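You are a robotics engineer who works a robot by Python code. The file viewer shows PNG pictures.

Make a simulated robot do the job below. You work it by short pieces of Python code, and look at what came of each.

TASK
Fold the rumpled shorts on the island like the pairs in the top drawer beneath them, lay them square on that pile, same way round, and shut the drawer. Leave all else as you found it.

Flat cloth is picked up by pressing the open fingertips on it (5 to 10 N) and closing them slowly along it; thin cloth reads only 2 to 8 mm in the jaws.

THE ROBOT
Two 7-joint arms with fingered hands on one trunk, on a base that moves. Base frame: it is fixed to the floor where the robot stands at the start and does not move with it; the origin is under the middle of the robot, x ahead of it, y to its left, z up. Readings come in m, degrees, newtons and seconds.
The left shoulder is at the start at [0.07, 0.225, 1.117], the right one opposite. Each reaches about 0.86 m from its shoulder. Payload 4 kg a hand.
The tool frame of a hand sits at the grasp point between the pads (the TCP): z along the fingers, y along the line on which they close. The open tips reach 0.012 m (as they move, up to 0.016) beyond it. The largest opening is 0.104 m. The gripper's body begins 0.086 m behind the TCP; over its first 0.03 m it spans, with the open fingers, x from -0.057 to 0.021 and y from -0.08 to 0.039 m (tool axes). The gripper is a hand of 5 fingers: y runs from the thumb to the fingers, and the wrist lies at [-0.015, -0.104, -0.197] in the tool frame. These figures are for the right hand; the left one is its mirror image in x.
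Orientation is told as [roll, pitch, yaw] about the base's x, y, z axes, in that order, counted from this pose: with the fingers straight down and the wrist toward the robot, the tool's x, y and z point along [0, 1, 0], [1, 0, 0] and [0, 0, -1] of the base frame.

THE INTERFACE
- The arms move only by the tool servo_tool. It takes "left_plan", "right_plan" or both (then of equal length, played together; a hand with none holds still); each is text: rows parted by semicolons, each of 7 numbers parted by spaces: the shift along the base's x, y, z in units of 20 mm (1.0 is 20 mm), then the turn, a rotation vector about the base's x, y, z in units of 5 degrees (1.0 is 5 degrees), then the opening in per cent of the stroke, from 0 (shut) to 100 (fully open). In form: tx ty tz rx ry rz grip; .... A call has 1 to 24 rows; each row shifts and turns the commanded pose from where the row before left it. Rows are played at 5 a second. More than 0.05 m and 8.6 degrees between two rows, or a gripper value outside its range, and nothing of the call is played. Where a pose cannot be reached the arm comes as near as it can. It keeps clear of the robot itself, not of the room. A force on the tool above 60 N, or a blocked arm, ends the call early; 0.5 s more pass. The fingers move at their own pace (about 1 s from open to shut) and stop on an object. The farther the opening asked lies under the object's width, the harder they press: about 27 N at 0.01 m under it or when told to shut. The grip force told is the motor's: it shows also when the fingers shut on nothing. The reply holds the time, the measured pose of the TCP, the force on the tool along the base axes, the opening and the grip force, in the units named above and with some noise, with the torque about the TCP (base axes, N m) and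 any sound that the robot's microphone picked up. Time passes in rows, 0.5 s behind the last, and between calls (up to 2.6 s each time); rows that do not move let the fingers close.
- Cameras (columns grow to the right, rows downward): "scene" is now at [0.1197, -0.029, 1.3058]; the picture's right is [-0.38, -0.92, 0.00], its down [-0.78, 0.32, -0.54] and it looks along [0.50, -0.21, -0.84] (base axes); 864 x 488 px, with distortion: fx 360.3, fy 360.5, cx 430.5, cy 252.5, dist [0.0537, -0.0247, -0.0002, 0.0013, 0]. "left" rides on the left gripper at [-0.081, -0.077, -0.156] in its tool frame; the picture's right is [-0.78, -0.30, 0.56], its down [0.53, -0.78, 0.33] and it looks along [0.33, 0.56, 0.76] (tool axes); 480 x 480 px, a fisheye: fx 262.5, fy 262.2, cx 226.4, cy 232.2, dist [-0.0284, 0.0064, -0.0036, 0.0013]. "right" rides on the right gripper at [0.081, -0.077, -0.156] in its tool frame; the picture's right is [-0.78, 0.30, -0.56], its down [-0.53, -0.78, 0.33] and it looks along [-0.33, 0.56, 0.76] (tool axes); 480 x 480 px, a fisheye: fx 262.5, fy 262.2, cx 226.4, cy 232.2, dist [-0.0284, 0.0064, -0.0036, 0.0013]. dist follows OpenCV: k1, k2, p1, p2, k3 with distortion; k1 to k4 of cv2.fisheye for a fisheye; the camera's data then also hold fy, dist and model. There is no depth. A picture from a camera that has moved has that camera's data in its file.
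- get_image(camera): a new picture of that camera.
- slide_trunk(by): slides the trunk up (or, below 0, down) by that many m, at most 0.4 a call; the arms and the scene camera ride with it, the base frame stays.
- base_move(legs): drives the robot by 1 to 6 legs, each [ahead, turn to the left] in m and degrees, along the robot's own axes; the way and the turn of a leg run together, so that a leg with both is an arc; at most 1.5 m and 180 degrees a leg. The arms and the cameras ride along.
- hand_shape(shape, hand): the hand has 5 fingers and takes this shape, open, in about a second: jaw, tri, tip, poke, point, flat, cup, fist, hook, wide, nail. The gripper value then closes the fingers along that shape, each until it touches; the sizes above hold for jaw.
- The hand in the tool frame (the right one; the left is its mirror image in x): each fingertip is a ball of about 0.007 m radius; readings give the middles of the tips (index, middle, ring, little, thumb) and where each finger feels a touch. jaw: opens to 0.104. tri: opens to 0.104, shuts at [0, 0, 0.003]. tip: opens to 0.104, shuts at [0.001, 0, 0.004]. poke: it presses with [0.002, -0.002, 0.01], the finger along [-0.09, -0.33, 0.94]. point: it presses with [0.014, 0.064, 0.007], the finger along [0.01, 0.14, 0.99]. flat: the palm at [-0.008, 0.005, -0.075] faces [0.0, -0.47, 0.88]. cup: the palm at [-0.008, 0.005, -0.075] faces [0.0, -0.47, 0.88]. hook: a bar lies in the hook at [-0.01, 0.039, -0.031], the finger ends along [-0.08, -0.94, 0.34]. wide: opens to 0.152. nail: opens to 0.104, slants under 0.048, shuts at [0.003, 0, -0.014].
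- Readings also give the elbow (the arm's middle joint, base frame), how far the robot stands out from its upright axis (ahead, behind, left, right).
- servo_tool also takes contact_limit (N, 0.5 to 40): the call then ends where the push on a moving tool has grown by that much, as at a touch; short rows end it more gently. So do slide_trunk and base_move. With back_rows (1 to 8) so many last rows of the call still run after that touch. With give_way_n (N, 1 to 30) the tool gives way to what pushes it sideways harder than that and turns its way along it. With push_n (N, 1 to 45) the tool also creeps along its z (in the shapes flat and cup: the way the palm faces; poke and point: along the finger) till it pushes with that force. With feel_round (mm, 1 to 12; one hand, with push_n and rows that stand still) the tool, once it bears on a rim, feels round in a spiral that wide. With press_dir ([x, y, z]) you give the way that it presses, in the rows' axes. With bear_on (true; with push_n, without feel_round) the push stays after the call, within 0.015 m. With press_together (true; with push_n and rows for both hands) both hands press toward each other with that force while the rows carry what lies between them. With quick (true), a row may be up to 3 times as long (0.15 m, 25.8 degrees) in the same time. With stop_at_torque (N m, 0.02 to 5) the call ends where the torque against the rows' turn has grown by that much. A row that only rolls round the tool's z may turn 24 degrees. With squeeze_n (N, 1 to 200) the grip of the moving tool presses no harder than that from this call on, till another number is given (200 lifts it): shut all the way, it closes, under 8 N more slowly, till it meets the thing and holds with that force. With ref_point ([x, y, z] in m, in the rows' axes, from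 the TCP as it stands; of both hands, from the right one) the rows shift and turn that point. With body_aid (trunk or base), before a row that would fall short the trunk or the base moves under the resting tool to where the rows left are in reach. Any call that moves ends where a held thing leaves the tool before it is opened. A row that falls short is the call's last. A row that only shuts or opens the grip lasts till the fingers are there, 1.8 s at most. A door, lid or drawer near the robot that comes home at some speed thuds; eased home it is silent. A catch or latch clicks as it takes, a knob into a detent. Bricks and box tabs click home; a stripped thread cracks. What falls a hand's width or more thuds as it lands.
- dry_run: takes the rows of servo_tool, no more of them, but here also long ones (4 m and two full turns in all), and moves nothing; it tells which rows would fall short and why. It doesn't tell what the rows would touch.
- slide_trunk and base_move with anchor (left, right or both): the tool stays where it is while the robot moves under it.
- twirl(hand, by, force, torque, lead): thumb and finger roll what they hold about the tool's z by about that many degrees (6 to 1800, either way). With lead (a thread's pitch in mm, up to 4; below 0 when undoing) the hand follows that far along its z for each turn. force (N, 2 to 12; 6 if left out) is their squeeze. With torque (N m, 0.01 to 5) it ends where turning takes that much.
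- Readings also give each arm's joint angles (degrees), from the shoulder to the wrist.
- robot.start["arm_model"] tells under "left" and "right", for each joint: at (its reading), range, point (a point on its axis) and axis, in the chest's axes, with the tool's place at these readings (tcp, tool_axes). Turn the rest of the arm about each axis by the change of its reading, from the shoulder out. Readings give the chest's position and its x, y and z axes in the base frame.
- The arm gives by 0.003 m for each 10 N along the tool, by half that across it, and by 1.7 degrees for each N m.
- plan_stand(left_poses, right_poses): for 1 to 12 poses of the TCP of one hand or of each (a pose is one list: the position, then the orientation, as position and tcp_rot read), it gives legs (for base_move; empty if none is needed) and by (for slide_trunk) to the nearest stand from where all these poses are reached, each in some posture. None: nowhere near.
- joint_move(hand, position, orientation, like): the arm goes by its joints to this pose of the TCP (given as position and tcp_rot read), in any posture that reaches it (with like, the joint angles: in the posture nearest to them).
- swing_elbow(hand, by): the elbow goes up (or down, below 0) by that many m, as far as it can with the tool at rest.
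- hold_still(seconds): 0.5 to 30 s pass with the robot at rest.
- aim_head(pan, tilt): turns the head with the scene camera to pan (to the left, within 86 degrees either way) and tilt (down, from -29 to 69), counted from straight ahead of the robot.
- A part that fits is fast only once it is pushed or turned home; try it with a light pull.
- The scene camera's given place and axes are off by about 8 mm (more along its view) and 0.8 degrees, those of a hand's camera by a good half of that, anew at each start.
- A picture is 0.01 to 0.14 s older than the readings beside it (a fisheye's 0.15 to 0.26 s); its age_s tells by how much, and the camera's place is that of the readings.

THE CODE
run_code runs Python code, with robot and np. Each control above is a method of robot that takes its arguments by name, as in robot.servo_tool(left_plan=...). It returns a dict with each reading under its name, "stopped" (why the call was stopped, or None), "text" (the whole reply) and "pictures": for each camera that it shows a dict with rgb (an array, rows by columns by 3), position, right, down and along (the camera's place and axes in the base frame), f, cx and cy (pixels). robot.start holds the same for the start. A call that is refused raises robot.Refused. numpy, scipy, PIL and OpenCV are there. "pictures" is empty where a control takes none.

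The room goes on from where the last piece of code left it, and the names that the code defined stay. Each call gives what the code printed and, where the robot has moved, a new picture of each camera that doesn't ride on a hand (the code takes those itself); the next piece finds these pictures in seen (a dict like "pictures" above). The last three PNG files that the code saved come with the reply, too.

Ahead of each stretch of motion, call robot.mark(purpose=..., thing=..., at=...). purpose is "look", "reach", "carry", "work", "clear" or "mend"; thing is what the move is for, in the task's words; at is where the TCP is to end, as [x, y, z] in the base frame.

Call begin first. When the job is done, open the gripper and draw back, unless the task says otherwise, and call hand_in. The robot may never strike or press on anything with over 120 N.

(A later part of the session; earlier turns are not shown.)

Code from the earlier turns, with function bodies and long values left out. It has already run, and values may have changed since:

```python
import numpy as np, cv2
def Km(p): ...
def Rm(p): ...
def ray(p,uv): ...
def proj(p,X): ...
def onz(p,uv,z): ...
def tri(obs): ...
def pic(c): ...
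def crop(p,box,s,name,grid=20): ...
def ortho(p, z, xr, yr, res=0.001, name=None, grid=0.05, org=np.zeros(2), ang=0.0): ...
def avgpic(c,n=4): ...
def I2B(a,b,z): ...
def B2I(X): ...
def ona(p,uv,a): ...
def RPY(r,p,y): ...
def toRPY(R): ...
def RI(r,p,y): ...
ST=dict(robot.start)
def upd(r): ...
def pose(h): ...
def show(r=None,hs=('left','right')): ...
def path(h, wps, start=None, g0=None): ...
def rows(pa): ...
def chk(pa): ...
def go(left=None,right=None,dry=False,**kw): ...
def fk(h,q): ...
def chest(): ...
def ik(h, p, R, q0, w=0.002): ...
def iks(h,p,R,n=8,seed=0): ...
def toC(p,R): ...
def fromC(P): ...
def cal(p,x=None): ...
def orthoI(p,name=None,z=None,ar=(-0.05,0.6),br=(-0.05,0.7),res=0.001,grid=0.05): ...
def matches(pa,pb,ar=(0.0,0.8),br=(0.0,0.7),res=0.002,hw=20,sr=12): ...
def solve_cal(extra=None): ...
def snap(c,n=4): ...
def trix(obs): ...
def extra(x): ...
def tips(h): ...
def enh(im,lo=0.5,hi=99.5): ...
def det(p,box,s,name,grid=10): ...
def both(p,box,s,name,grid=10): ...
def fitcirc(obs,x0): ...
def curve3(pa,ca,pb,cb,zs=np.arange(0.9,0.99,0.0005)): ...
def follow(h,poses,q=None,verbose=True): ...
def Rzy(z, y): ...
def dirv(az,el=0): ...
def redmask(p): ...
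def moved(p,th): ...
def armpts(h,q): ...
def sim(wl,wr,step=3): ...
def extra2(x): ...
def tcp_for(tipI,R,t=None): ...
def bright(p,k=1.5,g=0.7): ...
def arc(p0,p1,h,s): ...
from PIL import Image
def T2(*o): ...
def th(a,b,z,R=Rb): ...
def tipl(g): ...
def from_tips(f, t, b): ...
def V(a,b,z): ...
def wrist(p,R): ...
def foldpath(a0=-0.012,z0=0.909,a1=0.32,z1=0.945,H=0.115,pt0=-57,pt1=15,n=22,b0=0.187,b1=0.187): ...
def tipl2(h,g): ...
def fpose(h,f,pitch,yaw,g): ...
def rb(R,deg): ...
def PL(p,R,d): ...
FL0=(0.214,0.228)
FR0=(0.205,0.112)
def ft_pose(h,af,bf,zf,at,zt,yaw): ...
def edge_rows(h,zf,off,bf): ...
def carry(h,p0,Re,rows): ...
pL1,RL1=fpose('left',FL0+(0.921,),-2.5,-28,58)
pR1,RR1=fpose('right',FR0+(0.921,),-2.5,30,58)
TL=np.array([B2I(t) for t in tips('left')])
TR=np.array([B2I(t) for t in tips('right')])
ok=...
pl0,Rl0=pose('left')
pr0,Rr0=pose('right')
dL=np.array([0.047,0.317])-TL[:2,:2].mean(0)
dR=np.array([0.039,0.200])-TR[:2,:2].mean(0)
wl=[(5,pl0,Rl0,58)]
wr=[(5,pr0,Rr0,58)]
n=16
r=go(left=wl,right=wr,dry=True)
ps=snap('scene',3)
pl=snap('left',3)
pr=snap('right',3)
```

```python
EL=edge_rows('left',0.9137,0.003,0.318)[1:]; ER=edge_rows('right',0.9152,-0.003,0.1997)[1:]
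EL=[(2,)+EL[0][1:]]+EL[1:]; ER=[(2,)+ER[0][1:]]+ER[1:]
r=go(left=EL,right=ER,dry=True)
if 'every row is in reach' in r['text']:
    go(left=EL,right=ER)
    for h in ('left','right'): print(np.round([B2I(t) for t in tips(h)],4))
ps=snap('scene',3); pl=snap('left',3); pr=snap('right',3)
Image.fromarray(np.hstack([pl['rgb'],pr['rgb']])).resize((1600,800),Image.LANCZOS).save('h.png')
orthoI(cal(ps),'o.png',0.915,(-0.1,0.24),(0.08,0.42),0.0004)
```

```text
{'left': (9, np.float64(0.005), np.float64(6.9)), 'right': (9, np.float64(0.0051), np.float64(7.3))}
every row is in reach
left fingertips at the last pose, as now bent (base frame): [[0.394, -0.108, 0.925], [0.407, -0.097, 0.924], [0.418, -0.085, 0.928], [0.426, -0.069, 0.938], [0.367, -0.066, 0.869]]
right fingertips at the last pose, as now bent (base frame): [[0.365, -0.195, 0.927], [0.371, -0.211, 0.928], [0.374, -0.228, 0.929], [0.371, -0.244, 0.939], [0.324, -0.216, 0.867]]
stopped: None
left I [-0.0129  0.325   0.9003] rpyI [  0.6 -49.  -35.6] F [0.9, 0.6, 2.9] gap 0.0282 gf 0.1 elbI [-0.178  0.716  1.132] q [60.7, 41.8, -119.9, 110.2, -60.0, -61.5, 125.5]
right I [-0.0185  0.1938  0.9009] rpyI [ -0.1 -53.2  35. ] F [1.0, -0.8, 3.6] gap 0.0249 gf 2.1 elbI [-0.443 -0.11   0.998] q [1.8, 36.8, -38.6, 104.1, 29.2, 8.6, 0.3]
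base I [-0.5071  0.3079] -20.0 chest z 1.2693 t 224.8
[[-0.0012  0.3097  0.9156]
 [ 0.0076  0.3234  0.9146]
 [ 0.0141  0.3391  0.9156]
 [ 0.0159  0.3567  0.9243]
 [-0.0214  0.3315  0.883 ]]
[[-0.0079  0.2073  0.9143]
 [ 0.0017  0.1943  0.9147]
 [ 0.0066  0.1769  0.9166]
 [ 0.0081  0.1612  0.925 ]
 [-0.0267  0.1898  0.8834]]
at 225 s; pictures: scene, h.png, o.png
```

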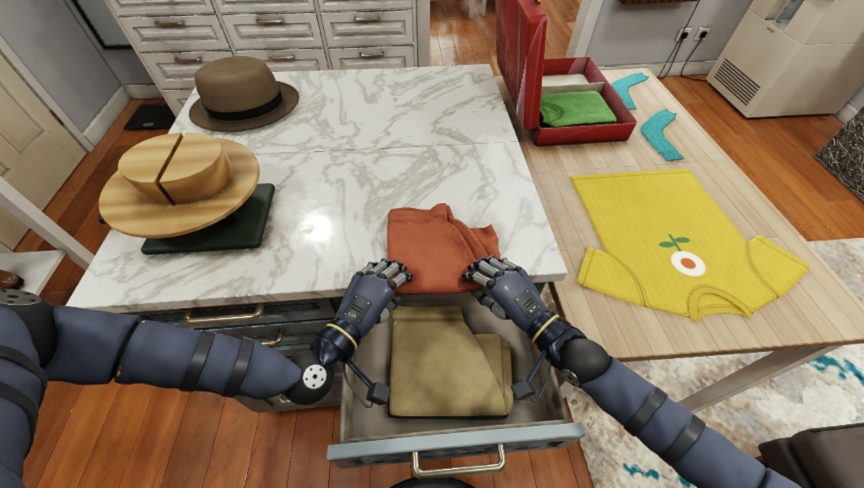

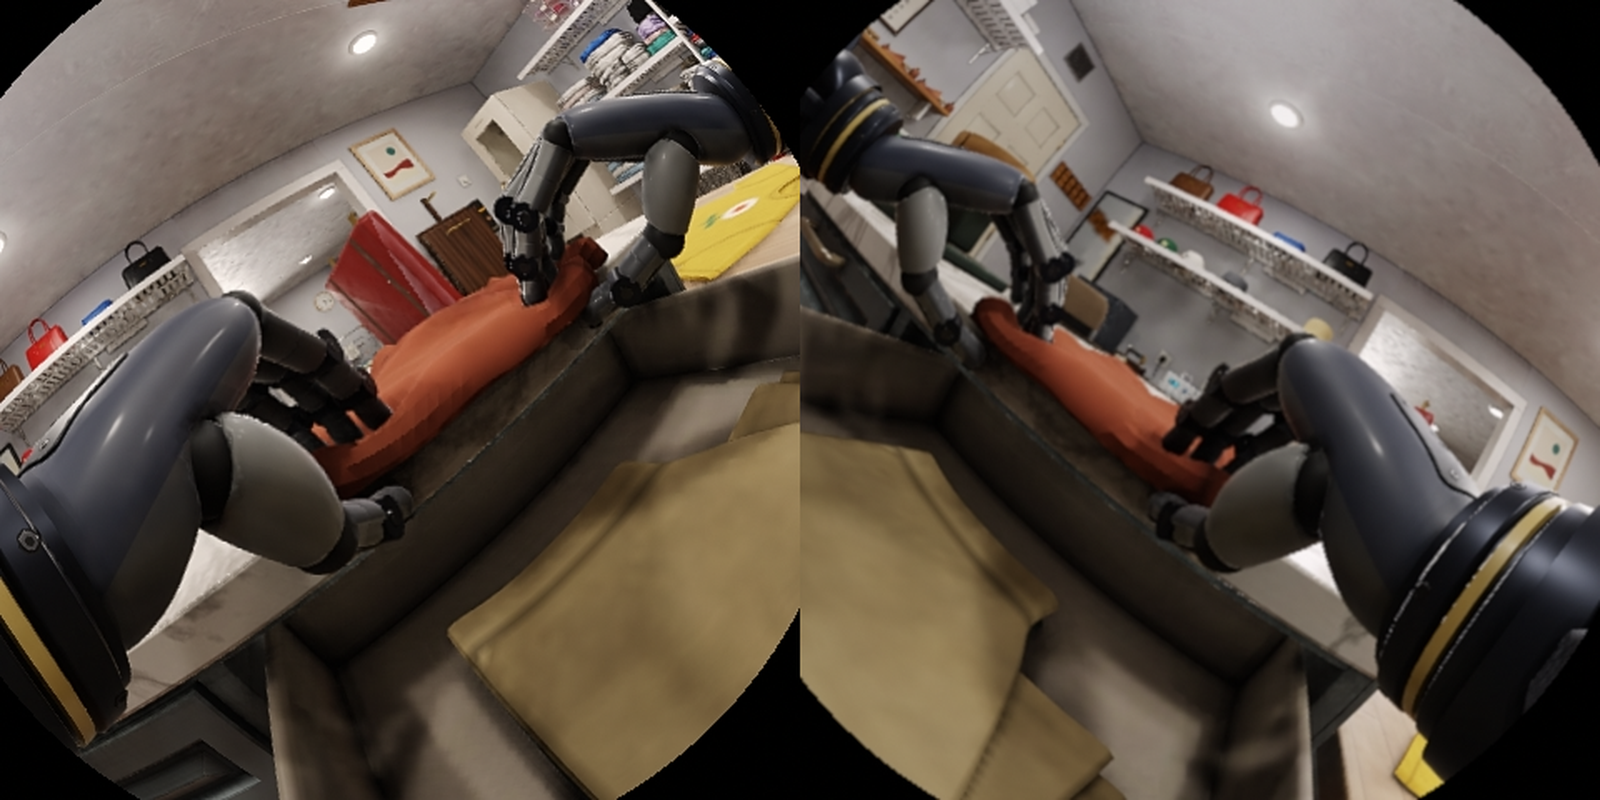

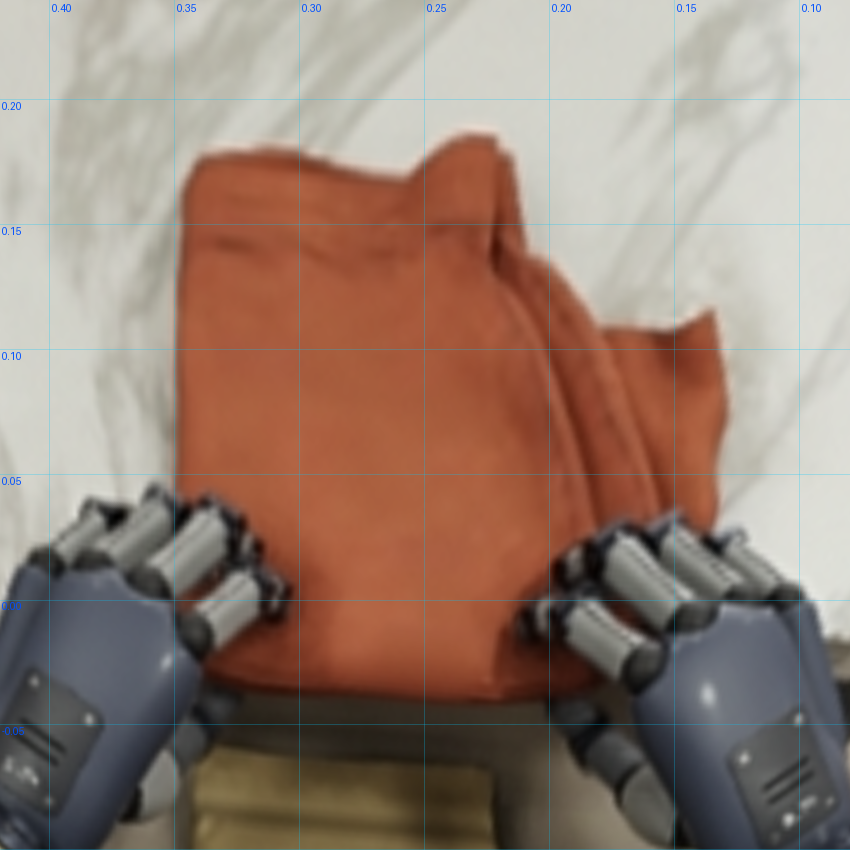

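```python
a1=fpose('left',(-0.003,0.3175,0.9145),-52,-35,13); a2=fpose('left',(-0.005,0.3175,0.9185),-52,-35,8)
b1=fpose('right',(-0.006,0.2005,0.9145),-53,35,13); b2=fpose('right',(-0.009,0.2005,0.9185),-53,35,8)
wl=[(2,)+a1+(13,),(2,)+a2+(0,),(1,)+a2+(0,),(2,a2[0]+V(-0.008,0,0.004),a2[1],0)]
wr=[(2,)+b1+(13,),(2,)+b2+(0,),(1,)+b2+(0,),(2,b2[0]+V(-0.008,0,0.004),b2[1],0)]
go(left=wl,right=wr)
for h in ('left','right'): print(np.round([B2I(t) for t in tips(h)],4))
ps=snap('scene',3); pl=snap('left',3); pr=snap('right',3)
crop(pl,(140,100,420,340),4,'cl.png',20)
crop(pr,(60,100,340,340),4,'cr.png',20)
orthoI(cal(ps),'o.png',0.915,(-0.1,0.24),(0.08,0.42),0.0004)
```

```text
stopped: None
left I [-0.0247  0.3194  0.916 ] rpyI [ -0.4 -51.8 -34.8] F [-0.3, 1.2, 0.2] gap 0.002 gf 27.4 elbI [-0.186  0.716  1.132] q [59.3, 42.1, -119.0, 112.5, -62.4, -64.0, 124.7]
right I [-0.0284  0.195   0.9162] rpyI [ -0.3 -53.1  35.2] F [1.0, 0.2, 2.5] gap 0.0001 gf 27.1 elbI [-0.457 -0.109  0.998] q [-0.6, 36.9, -36.1, 108.3, 29.1, 5.4, -0.5]
base I [-0.507   0.3078] -20.0 chest z 1.2692 t 227.4
[[-0.0179  0.3074  0.9281]
 [-0.0098  0.3241  0.9184]
 [-0.006   0.3399  0.921 ]
 [-0.0043  0.3578  0.9285]
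 [-0.0255  0.3188  0.9117]]
[[-0.0257  0.2054  0.9186]
 [-0.0159  0.1908  0.9188]
 [-0.0115  0.1723  0.9165]
 [-0.0115  0.1554  0.9252]
 [-0.0319  0.1923  0.9036]]
at 228 s; pictures: scene, cl.png, cr.png, o.png
```

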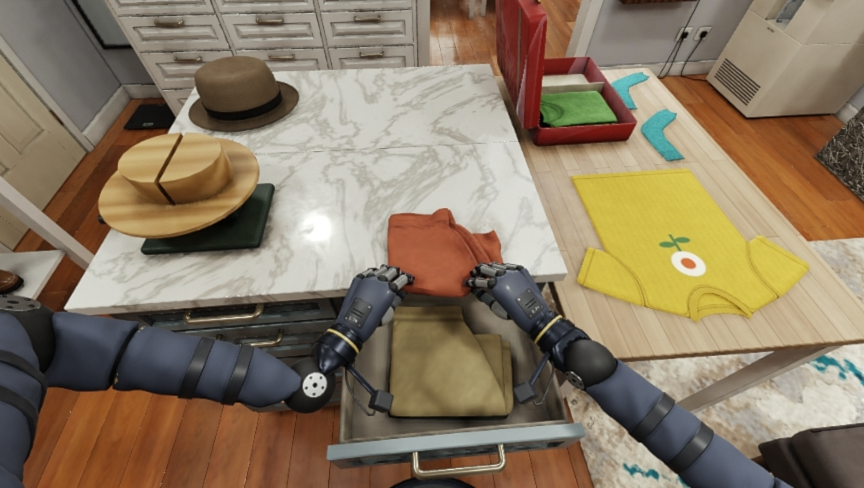

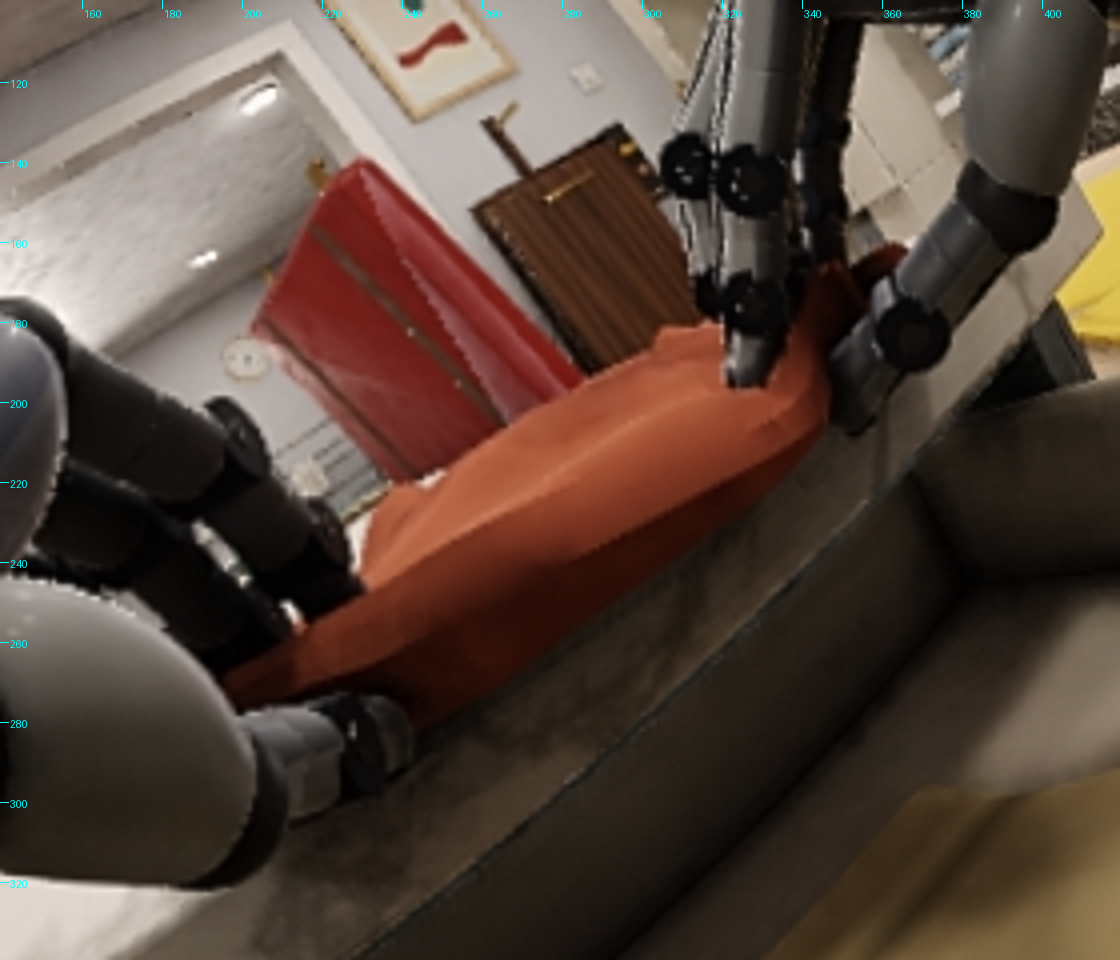

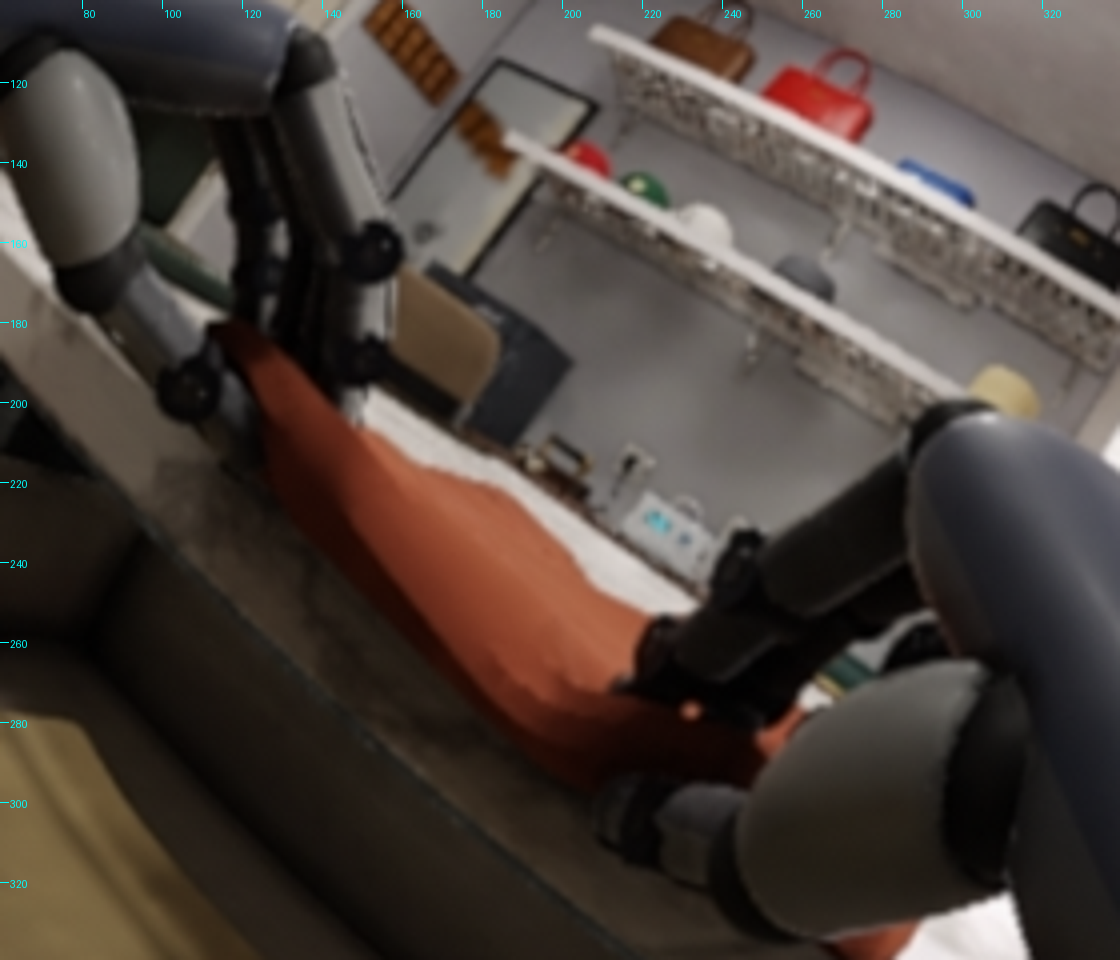

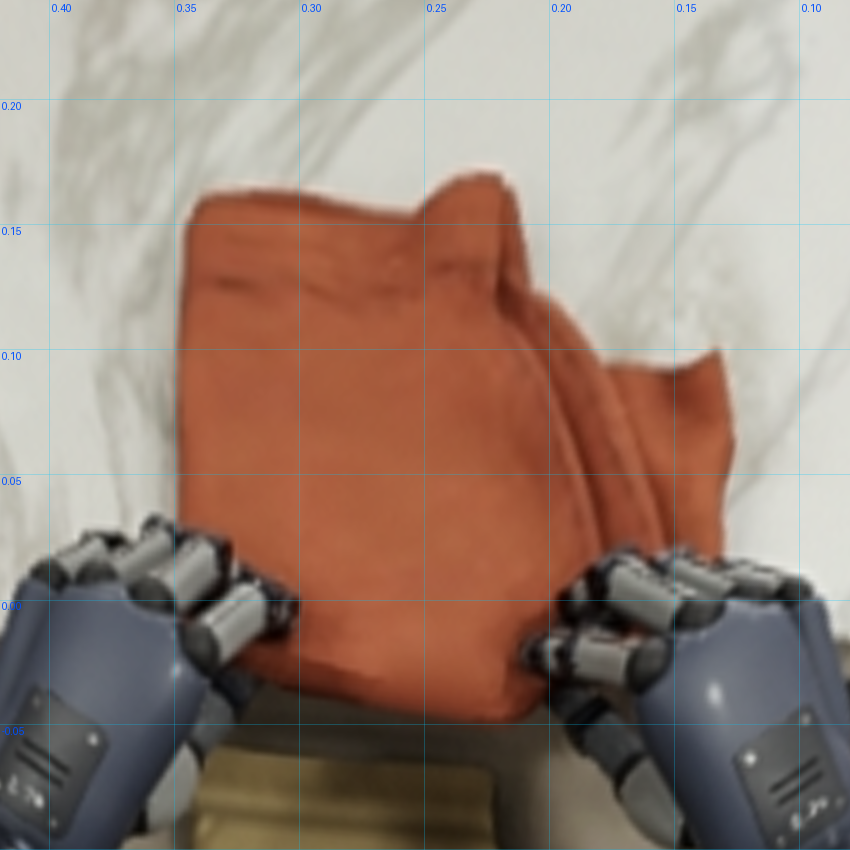

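```python
pl0,Rl0=pose('left'); pr0,Rr0=pose('right'); lI=B2I(pl0); rI=B2I(pr0)
path=[(2,0.16,0.912,3),(2,0.32,0.891,8),(3,0.48,0.868,15),(3,0.64,0.853,23),(3,0.80,0.843,31),(5,1.0,0.833,40)]
eL=np.array([-0.183,0.3235]); eR=np.array([-0.194,0.199])
wl=[(n,I2B(*(lI[:2]+(eL-lI[:2])*u),z),rb(Rl0,rot),0) for n,u,z,rot in path]
wr=[(n,I2B(*(rI[:2]+(eR-rI[:2])*u),z),rb(Rr0,rot),0) for n,u,z,rot in path]
HM=[((0,-0.012,0.003),0.007),((0,-0.024,-0.016),0.010),((0,-0.032,-0.046),0.012),((0,-0.03,-0.075),0.019),((-0.015,-0.05,-0.12),0.03),((-0.015,-0.075,-0.155),0.035),((-0.015,-0.104,-0.197),0.042),((0.081,-0.077,-0.156),0.028)]
def wallclear(h,p,R,g=0):
    out=[]
    for i,(c,rad) in enumerate(HM):
        c=np.array(c)*([-1,1,1] if h=='left' else [1,1,1]); c=c+np.array([0,-0.00052*g*[1,0.85,0.5,0.25,0,0,0,0][i],0])
        X=B2I(p+R@c)
        def box(a0,a1,z1): return np.hypot(max(a0-X[0],0,X[0]-a1),max(X[2]-z1,0))
        out.append(min(box(-0.255,-0.245,0.845),box(-0.275,-0.254,0.865))-rad)
    return np.round(out,3)
for a,b in zip(wl,wr): print(wallclear('left',a[1],a[2]).min(),wallclear('right',b[1],b[2]))
print(wallclear('right',wr[-1][1],wr[-1][2],35))
r=go(left=wl,right=wr,dry=True)
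if 'every row is in reach' in r['text'] and min(wallclear('right',b[1],b[2]).min() for b in wr)>0.006:
    robot.mark(purpose="carry",thing="shorts",at=[float(x) for x in wr[-1][1]])
    go(left=wl,right=wr)
    for h in ('left','right'): print(np.round([B2I(t) for t in tips(h)],4))
ps=snap('scene',3); pl=snap('left',3); pr=snap('right',3)
Image.fromarray(np.hstack([pl['rgb'],pr['rgb']])).resize((1600,800),Image.LANCZOS).save('h.png')
orthoI(cal(ps),'o.png',0.815,(-0.3,0.08),(0.03,0.47),0.0005)
```

```text
0.06 [0.187 0.167 0.149 0.135 0.105 0.077 0.054 0.062]
0.049 [0.155 0.136 0.118 0.106 0.079 0.056 0.043 0.055]
0.044 [0.124 0.105 0.088 0.079 0.056 0.04  0.039 0.054]
0.041 [0.096 0.077 0.063 0.057 0.041 0.035 0.046 0.064]
0.039 [0.068 0.05  0.039 0.038 0.031 0.038 0.056 0.078]
0.023 [0.034 0.018 0.014 0.016 0.024 0.042 0.067 0.092]
[0.017 0.004 0.006 0.012 0.024 0.042 0.067 0.092]
Traceback (most recent call last):
  File "code111", line 18, in <module>
    r=go(left=wl,right=wr,dry=True)
  File "code6", line 41, in go
    if w is not None: pas[h]=path(h,w); pl[h+'_plan']='; '.join(rows(pas[h]))
                             ~~~~^^^^^
TypeError: 'list' object is not callable
at 228 s; pictures: none, as the robot has not moved
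```

```python
import linecache
src=''.join(linecache.getlines('code6'))
i0=src.index('def path('); i1=src.index('def rows(')
exec(src[i0:i1])
r=go(left=wl,right=wr,dry=True)
if 'every row is in reach' in r['text']:
    robot.mark(purpose="carry",thing="shorts",at=[float(x) for x in wr[-1][1]])
    go(left=wl,right=wr)
    for h in ('left','right'): print(np.round([B2I(t) for t in tips(h)],4))
ps=snap('scene',3); pl=snap('left',3); pr=snap('right',3)
Image.fromarray(np.hstack([pl['rgb'],pr['rgb']])).resize((1600,800),Image.LANCZOS).save('h.png')
orthoI(cal(ps),'o.png',0.815,(-0.3,0.08),(0.03,0.47),0.0005)
```

```text
{'left': (18, np.float64(0.0169), np.float64(2.7)), 'right': (18, np.float64(0.0173), np.float64(2.7))}
every row is in reach
left fingertips at the last pose, as now bent (base frame): [[0.229, -0.054, 0.836], [0.235, -0.037, 0.824], [0.241, -0.025, 0.824], [0.253, -0.01, 0.829], [0.216, -0.039, 0.829]]
right fingertips at the last pose, as now bent (base frame): [[0.183, -0.148, 0.832], [0.187, -0.165, 0.825], [0.184, -0.182, 0.82], [0.185, -0.2, 0.827], [0.167, -0.157, 0.824]]
stopped: None
left I [-0.1835  0.3247  0.8339] rpyI [-22.7 -16.  -21.6] F [-0.2, -0.1, 1.4] gap 0.0002 gf 27.2 elbI [-0.206  0.73   1.112] q [54.1, 44.3, -124.2, 126.0, -36.1, -58.0, 125.0]
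right I [-0.1911  0.2013  0.8331] rpyI [ 22.6 -17.4  21.2] F [2.4, 0.5, 4.0] gap 0.0001 gf 26.8 elbI [-0.555 -0.11   1.014] q [-22.5, 37.8, -26.9, 124.1, 32.6, -27.5, 10.1]
base I [-0.507   0.3078] -20.0 chest z 1.2672 t 231.6
[[-0.172   0.3129  0.8375]
 [-0.1694  0.3311  0.8241]
 [-0.1662  0.3452  0.8248]
 [-0.1598  0.3631  0.8305]
 [-0.1868  0.3239  0.8308]]
[[-0.1884  0.2113  0.8334]
 [-0.1817  0.1971  0.8281]
 [-0.1787  0.1786  0.8221]
 [-0.1724  0.1617  0.8291]
 [-0.2013  0.1979  0.8258]]
at 234 s; pictures: scene, h.png, o.png
```

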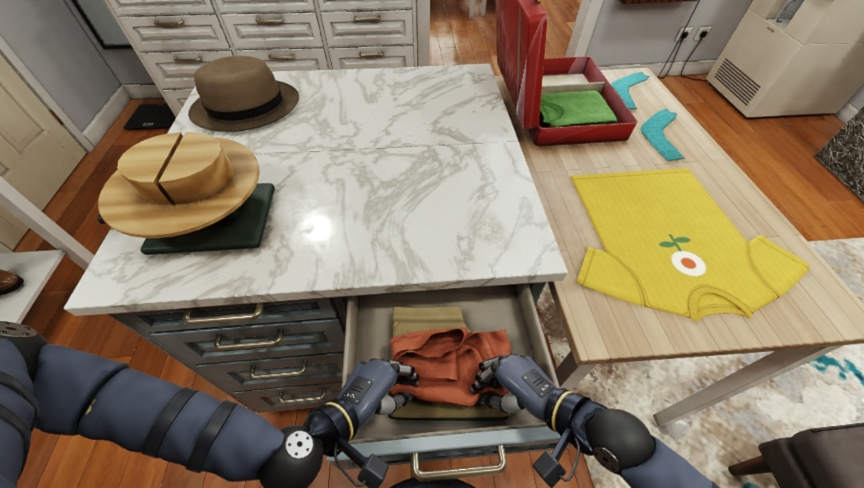

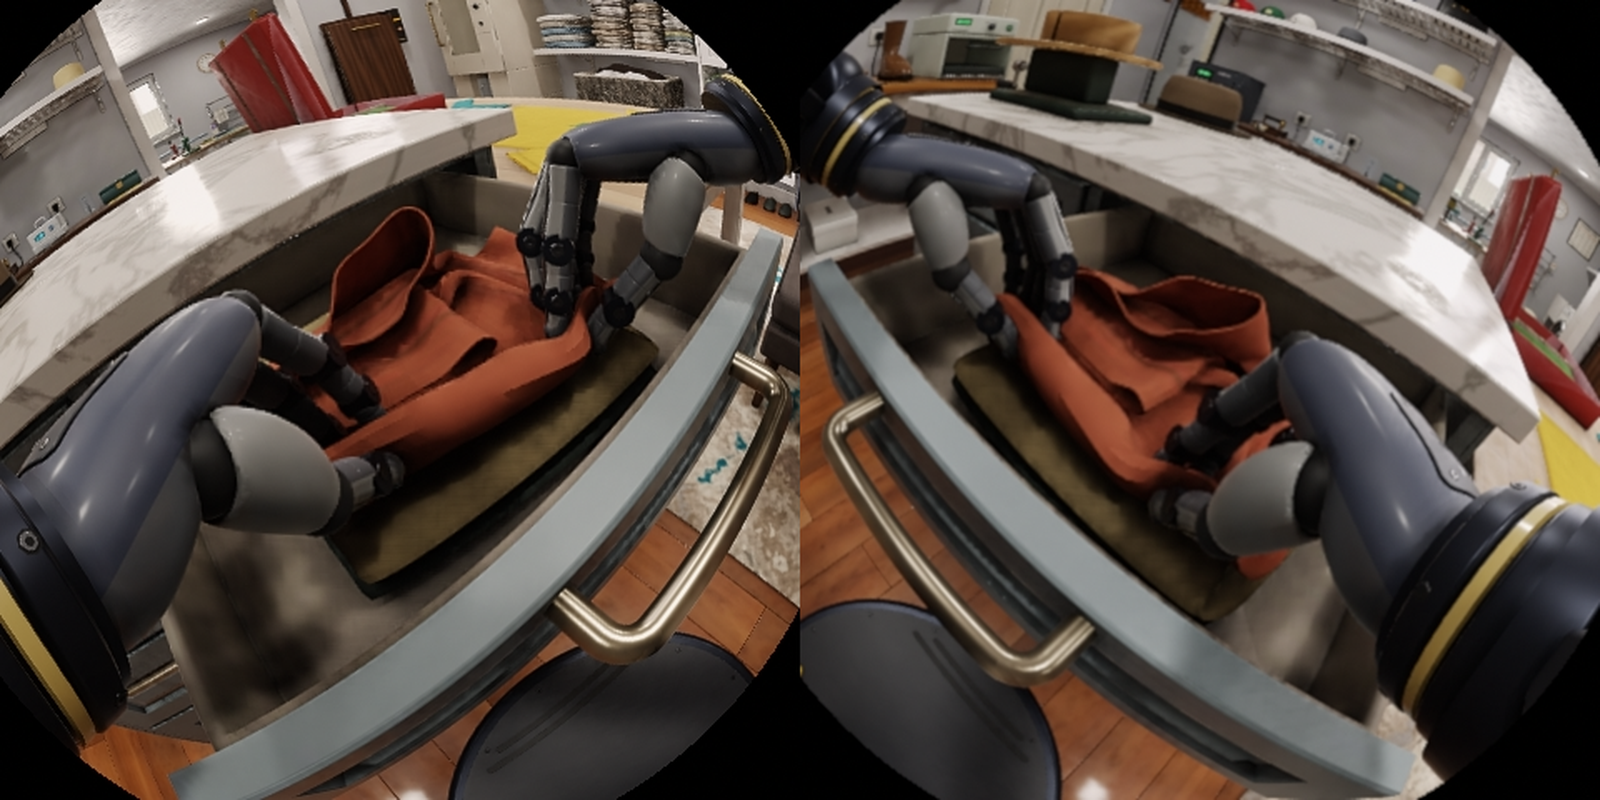

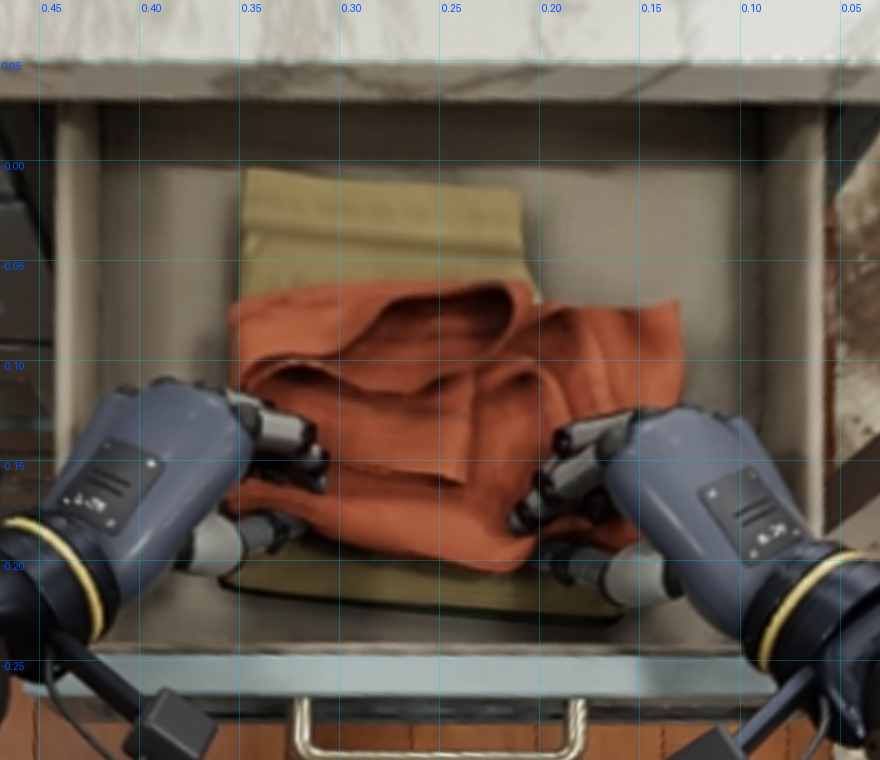

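```python
pl1,Rl1=pose('left'); pr1,Rr1=pose('right')
LAY_L=(I2B(-0.183,0.3235,0.833),Rl1); LAY_R=(I2B(-0.194,0.199,0.833),Rr1)
wl=[(3,pl1+V(0.018,0,0.025),rb(Rl1,-2),0),(5,I2B(-0.122,0.3235,0.897),rb(Rl1,-8),0)]
wr=[(3,pr1+V(0.018,0,0.025),rb(Rr1,-2),0),(5,I2B(-0.131,0.1995,0.897),rb(Rr1,-8),0)]
r=go(left=wl,right=wr,dry=True)
if 'every row is in reach' in r['text']:
    robot.mark(purpose="mend",thing="shorts",at=[float(x) for x in wr[-1][1]])
    go(left=wl,right=wr)
ps=snap('scene',3); pl=snap('left',3); pr=snap('right',3)
Image.fromarray(np.hstack([pl['rgb'],pr['rgb']])).resize((1600,800),Image.LANCZOS).save('h.png')
orthoI(cal(ps),'o.png',0.815,(-0.3,0.08),(0.03,0.47),0.0005)
```

```text
{'left': (8, np.float64(0.0124), np.float64(1.2)), 'right': (8, np.float64(0.0122), np.float64(1.2))}
every row is in reach
left fingertips at the last pose, as now bent (base frame): [[0.286, -0.071, 0.901], [0.295, -0.054, 0.889], [0.302, -0.041, 0.889], [0.312, -0.026, 0.895], [0.276, -0.057, 0.892]]
right fingertips at the last pose, as now bent (base frame): [[0.24, -0.166, 0.896], [0.244, -0.182, 0.891], [0.241, -0.2, 0.886], [0.243, -0.218, 0.894], [0.226, -0.176, 0.887]]
stopped: None
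left I [-0.1204  0.3244  0.8958] rpyI [-19.7 -23.4 -22.7] F [-0.6, -1.4, 0.0] gap 0.0003 gf 27.2 elbI [-0.194  0.741  1.153] q [62.9, 47.4, -120.8, 129.7, -31.9, -56.6, 120.2]
right I [-0.131   0.1983  0.8977] rpyI [ 19.9 -24.2  22.3] F [0.7, 0.9, 0.5] gap 0.0001 gf 26.6 elbI [-0.519 -0.11   0.999] q [-14.1, 36.8, -24.4, 127.7, 34.3, -32.6, 10.4]
base I [-0.507   0.3078] -20.0 chest z 1.2672 t 237.3
at 238 s; pictures: scene, h.png, o.png
```

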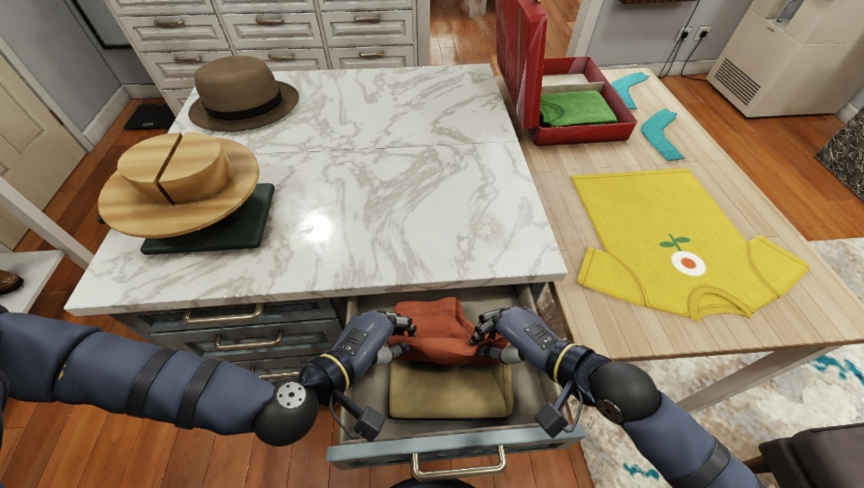

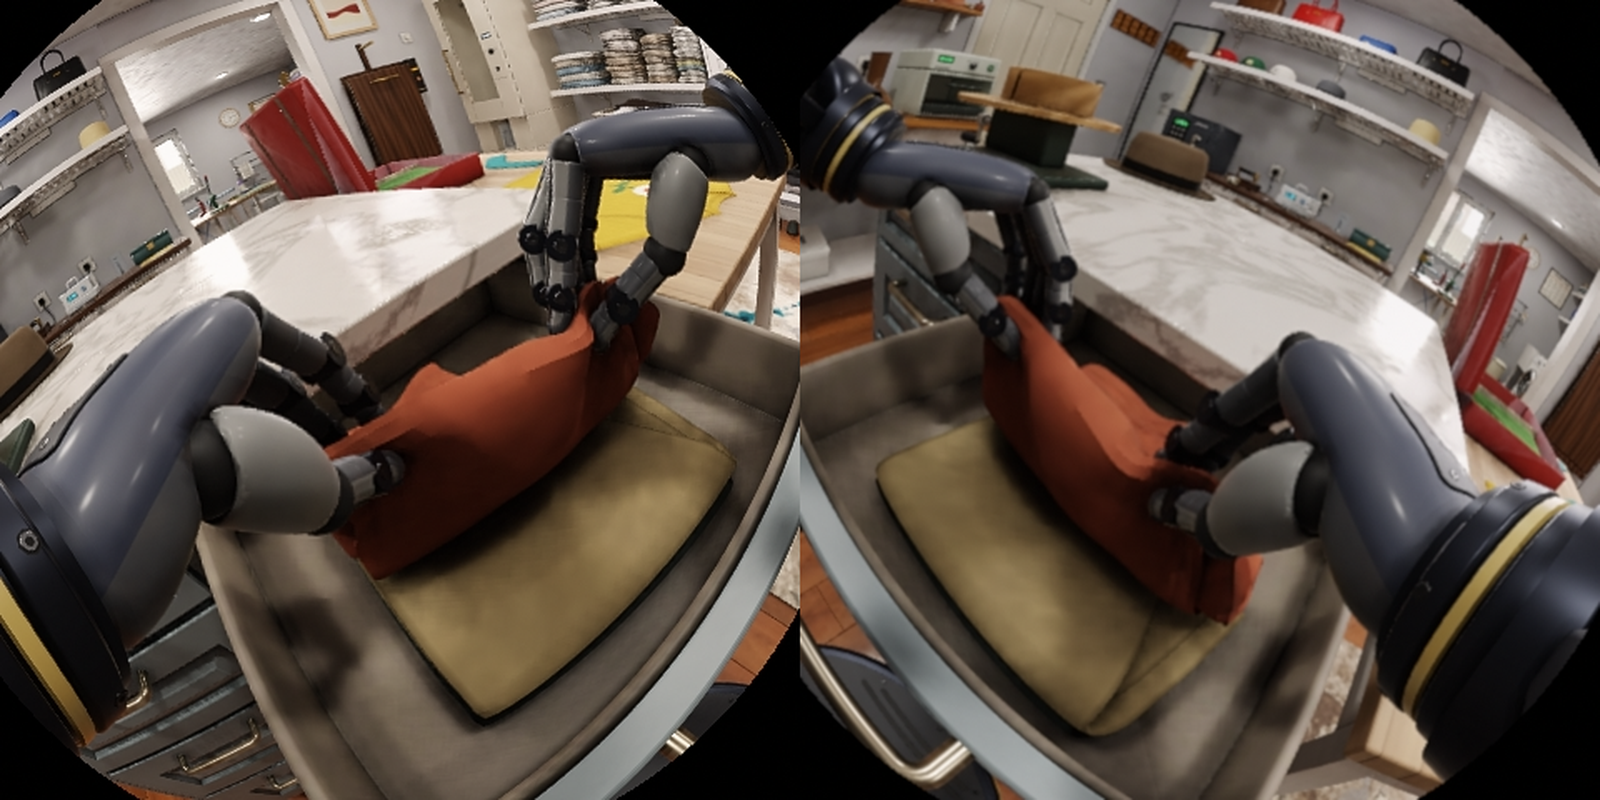

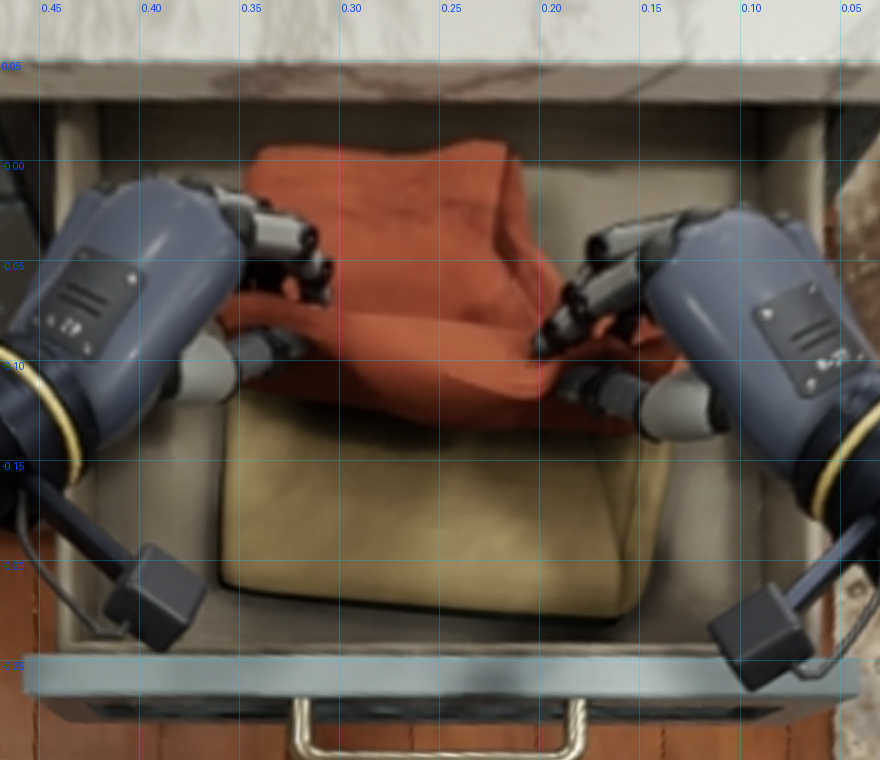

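```python
wl=[(6,I2B(-0.168,0.3235,0.858),rb(Rl1,-2),0),(4,I2B(-0.188,0.3235,0.835),Rl1,0)]
wr=[(6,I2B(-0.175,0.199,0.858),rb(Rr1,-2),0),(4,I2B(-0.195,0.199,0.836),Rr1,0)]
r=go(left=wl,right=wr,dry=True)
if 'every row is in reach' in r['text']:
    robot.mark(purpose="carry",thing="shorts",at=[float(x) for x in wr[-1][1]])
    go(left=wl,right=wr)
    for h in ('left','right'): print(np.round([B2I(t) for t in tips(h)],4))
ps=snap('scene',3); pl=snap('left',3); pr=snap('right',3)
Image.fromarray(np.hstack([pl['rgb'],pr['rgb']])).resize((1600,800),Image.LANCZOS).save('h.png')
orthoI(cal(ps),'o.png',0.815,(-0.3,0.08),(0.03,0.47),0.0005)
```

```text
{'left': (10, np.float64(0.0115), np.float64(1.0)), 'right': (10, np.float64(0.0111), np.float64(0.9))}
every row is in reach
left fingertips at the last pose, as now bent (base frame): [[0.222, -0.055, 0.839], [0.229, -0.037, 0.826], [0.235, -0.024, 0.826], [0.246, -0.009, 0.831], [0.209, -0.041, 0.832]]
right fingertips at the last pose, as now bent (base frame): [[0.178, -0.148, 0.834], [0.182, -0.164, 0.828], [0.177, -0.183, 0.823], [0.181, -0.2, 0.83], [0.163, -0.158, 0.826]]
stopped: None
left I [-0.1877  0.3224  0.8362] rpyI [-22.3 -16.1 -21.5] F [0.7, -0.1, 1.0] gap 0.0016 gf 26.8 elbI [-0.207  0.726  1.108] q [53.5, 43.8, -124.1, 126.7, -35.9, -59.6, 124.1]
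right I [-0.1963  0.2005  0.8341] rpyI [ 22.4 -18.1  21.1] F [1.0, -0.6, 1.7] gap 0.0001 gf 27.5 elbI [-0.563 -0.11   1.019] q [-24.1, 37.7, -26.1, 124.8, 32.3, -26.6, 9.4]
base I [-0.507   0.3078] -20.0 chest z 1.2674 t 240.0
[[-0.1745  0.3101  0.8397]
 [-0.1769  0.3231  0.8297]
 [-0.1698  0.3419  0.8274]
 [-0.1642  0.3609  0.8331]
 [-0.1921  0.3182  0.8348]]
[[-0.1935  0.2105  0.8345]
 [-0.1869  0.1963  0.8292]
 [-0.1863  0.1764  0.8238]
 [-0.1776  0.1609  0.8303]
 [-0.2064  0.1972  0.8266]]
at 240 s; pictures: scene, h.png, o.png
```

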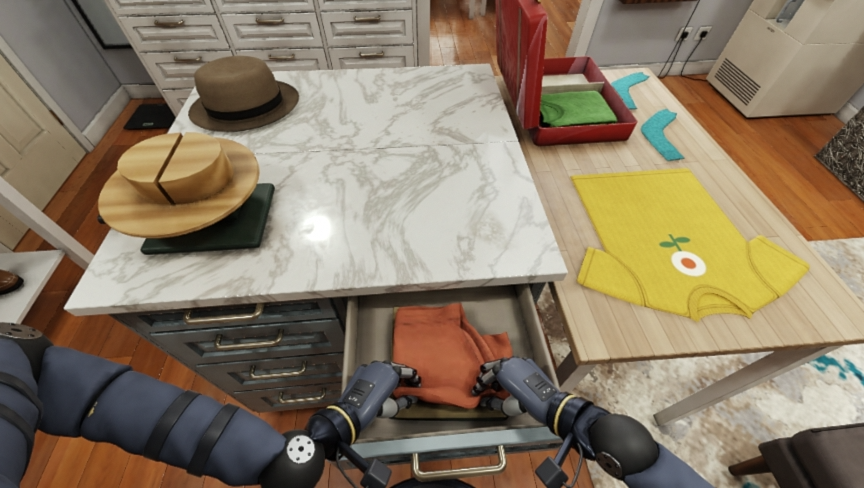

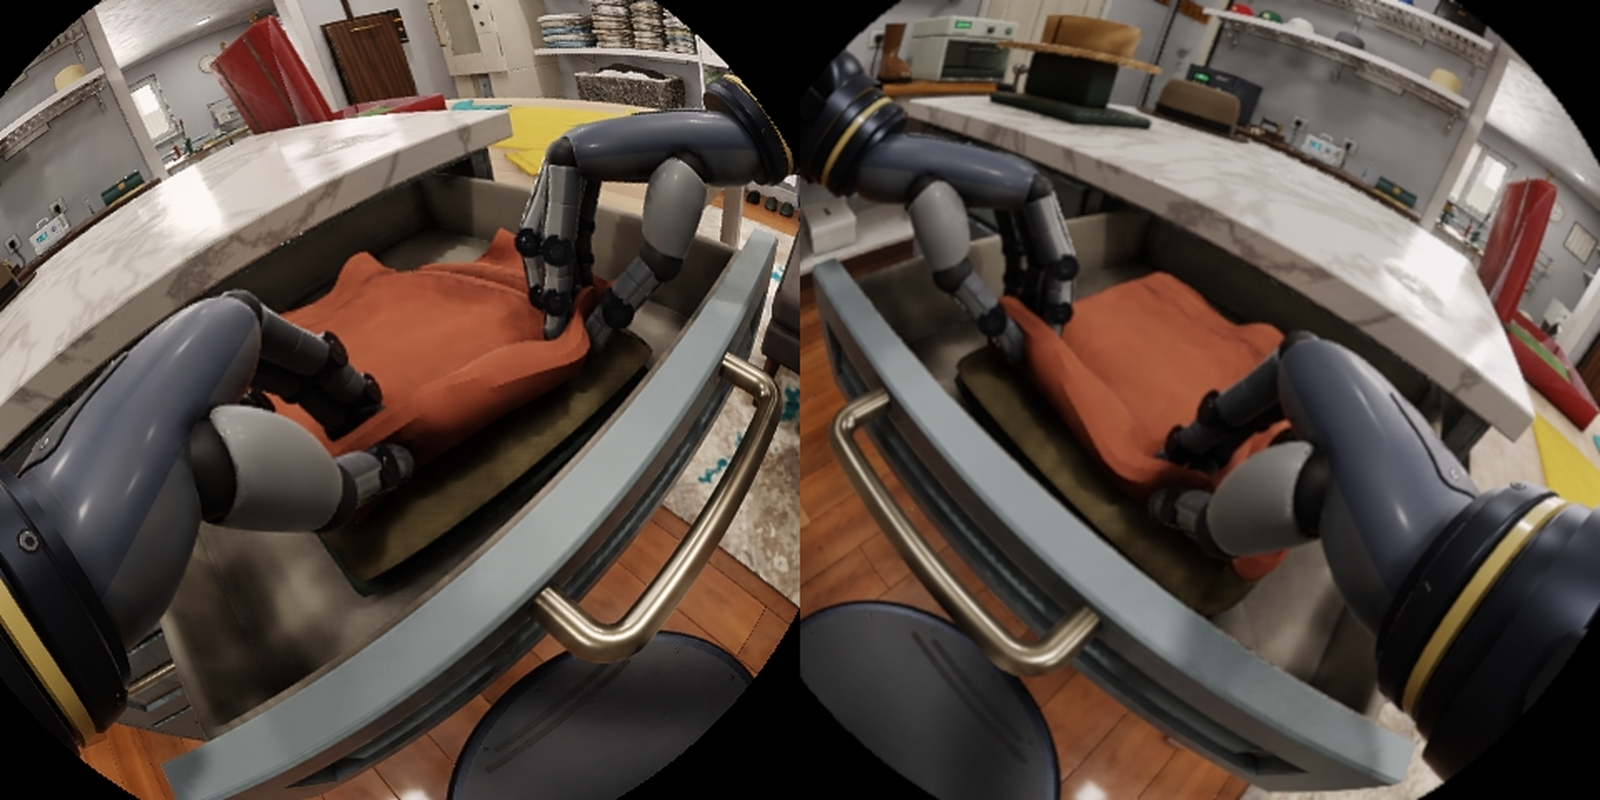

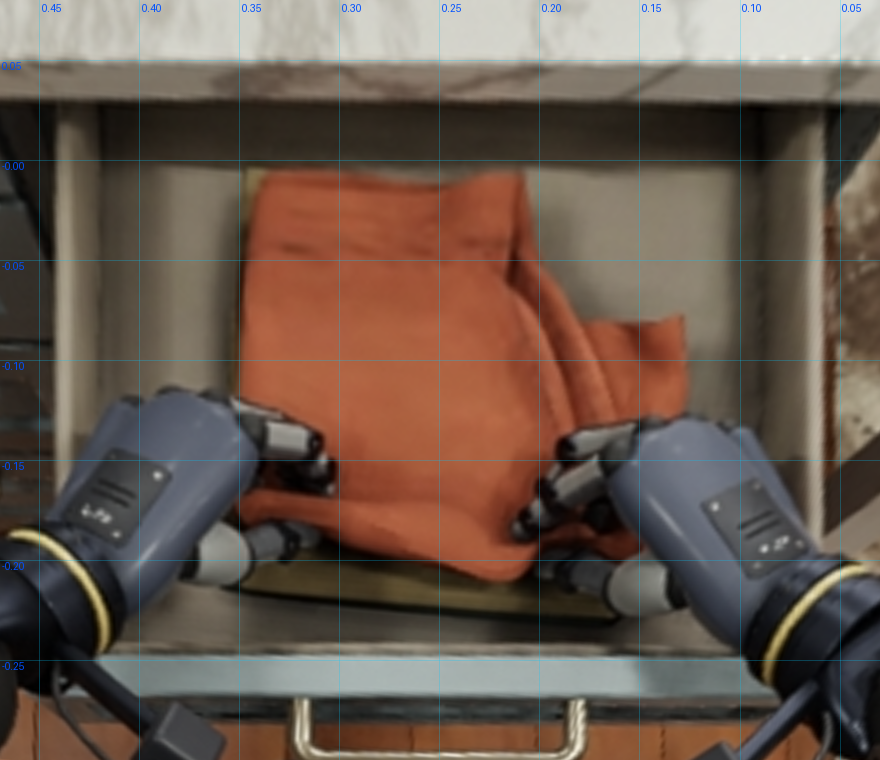

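```python
pl2,Rl2=pose('left'); pr2,Rr2=pose('right')
wl=[(3,pl2+V(-0.004,0.002,0.002),rb(Rl2,3),38),(3,pl2+V(-0.012,0.010,0.03),rb(Rl2,6),45),(5,pl2+V(-0.01,0.06,0.115),rb(Rl2,4),50)]
wr=[(3,pr2+V(0.002,-0.002,0.004),rb(Rr2,4),34),(3,pr2+V(-0.006,-0.010,0.032),rb(Rr2,7),45),(5,pr2+V(-0.005,-0.05,0.115),rb(Rr2,4),50)]
for a,b in zip(wl,wr): print(wallclear('left',*a[1:]).min(),wallclear('right',*b[1:]))
r=go(left=wl,right=wr,dry=True)
if 'every row is in reach' in r['text']:
    robot.mark(purpose="clear",thing="shorts",at=[float(x) for x in wr[-1][1]])
    go(left=wl,right=wr)
ps=snap('scene',5); pl=snap('left',4); pr=snap('right',4)
Image.fromarray(np.hstack([pl['rgb'],pr['rgb']])).resize((1600,800),Image.LANCZOS).save('h.png')
orthoI(cal(ps),'o.png',0.815,(-0.3,0.08),(0.03,0.47),0.0005)
```

```text
0.005 [0.017 0.004 0.008 0.02  0.032 0.051 0.076 0.1  ]
0.006 [0.008 0.003 0.023 0.044 0.062 0.083 0.109 0.133]
0.071 [0.067 0.077 0.102 0.123 0.142 0.162 0.187 0.21 ]
{'left': (11, np.float64(0.0251), np.float64(1.0)), 'right': (11, np.float64(0.0231), np.float64(1.3))}
left hand would fall short: row 10, 11 (row 10: joint 4 at its end (1 is at the shoulder); short by 0.013 m and 0.0 degrees; the last pose is in reach with the trunk moved by 0.05 m; with body_aid the robot looks for a place from which the rows are in reach)
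left fingertips at the last pose, as now bent (base frame): [[0.228, 0.004, 0.952], [0.228, 0.017, 0.944], [0.24, 0.036, 0.94], [0.252, 0.051, 0.945], [0.213, 0.017, 0.949]]
right fingertips at the last pose, as now bent (base frame): [[0.161, -0.195, 0.948], [0.164, -0.211, 0.943], [0.159, -0.23, 0.937], [0.163, -0.247, 0.943], [0.145, -0.205, 0.942]]
at 240 s; pictures: scene, h.png, o.png
```

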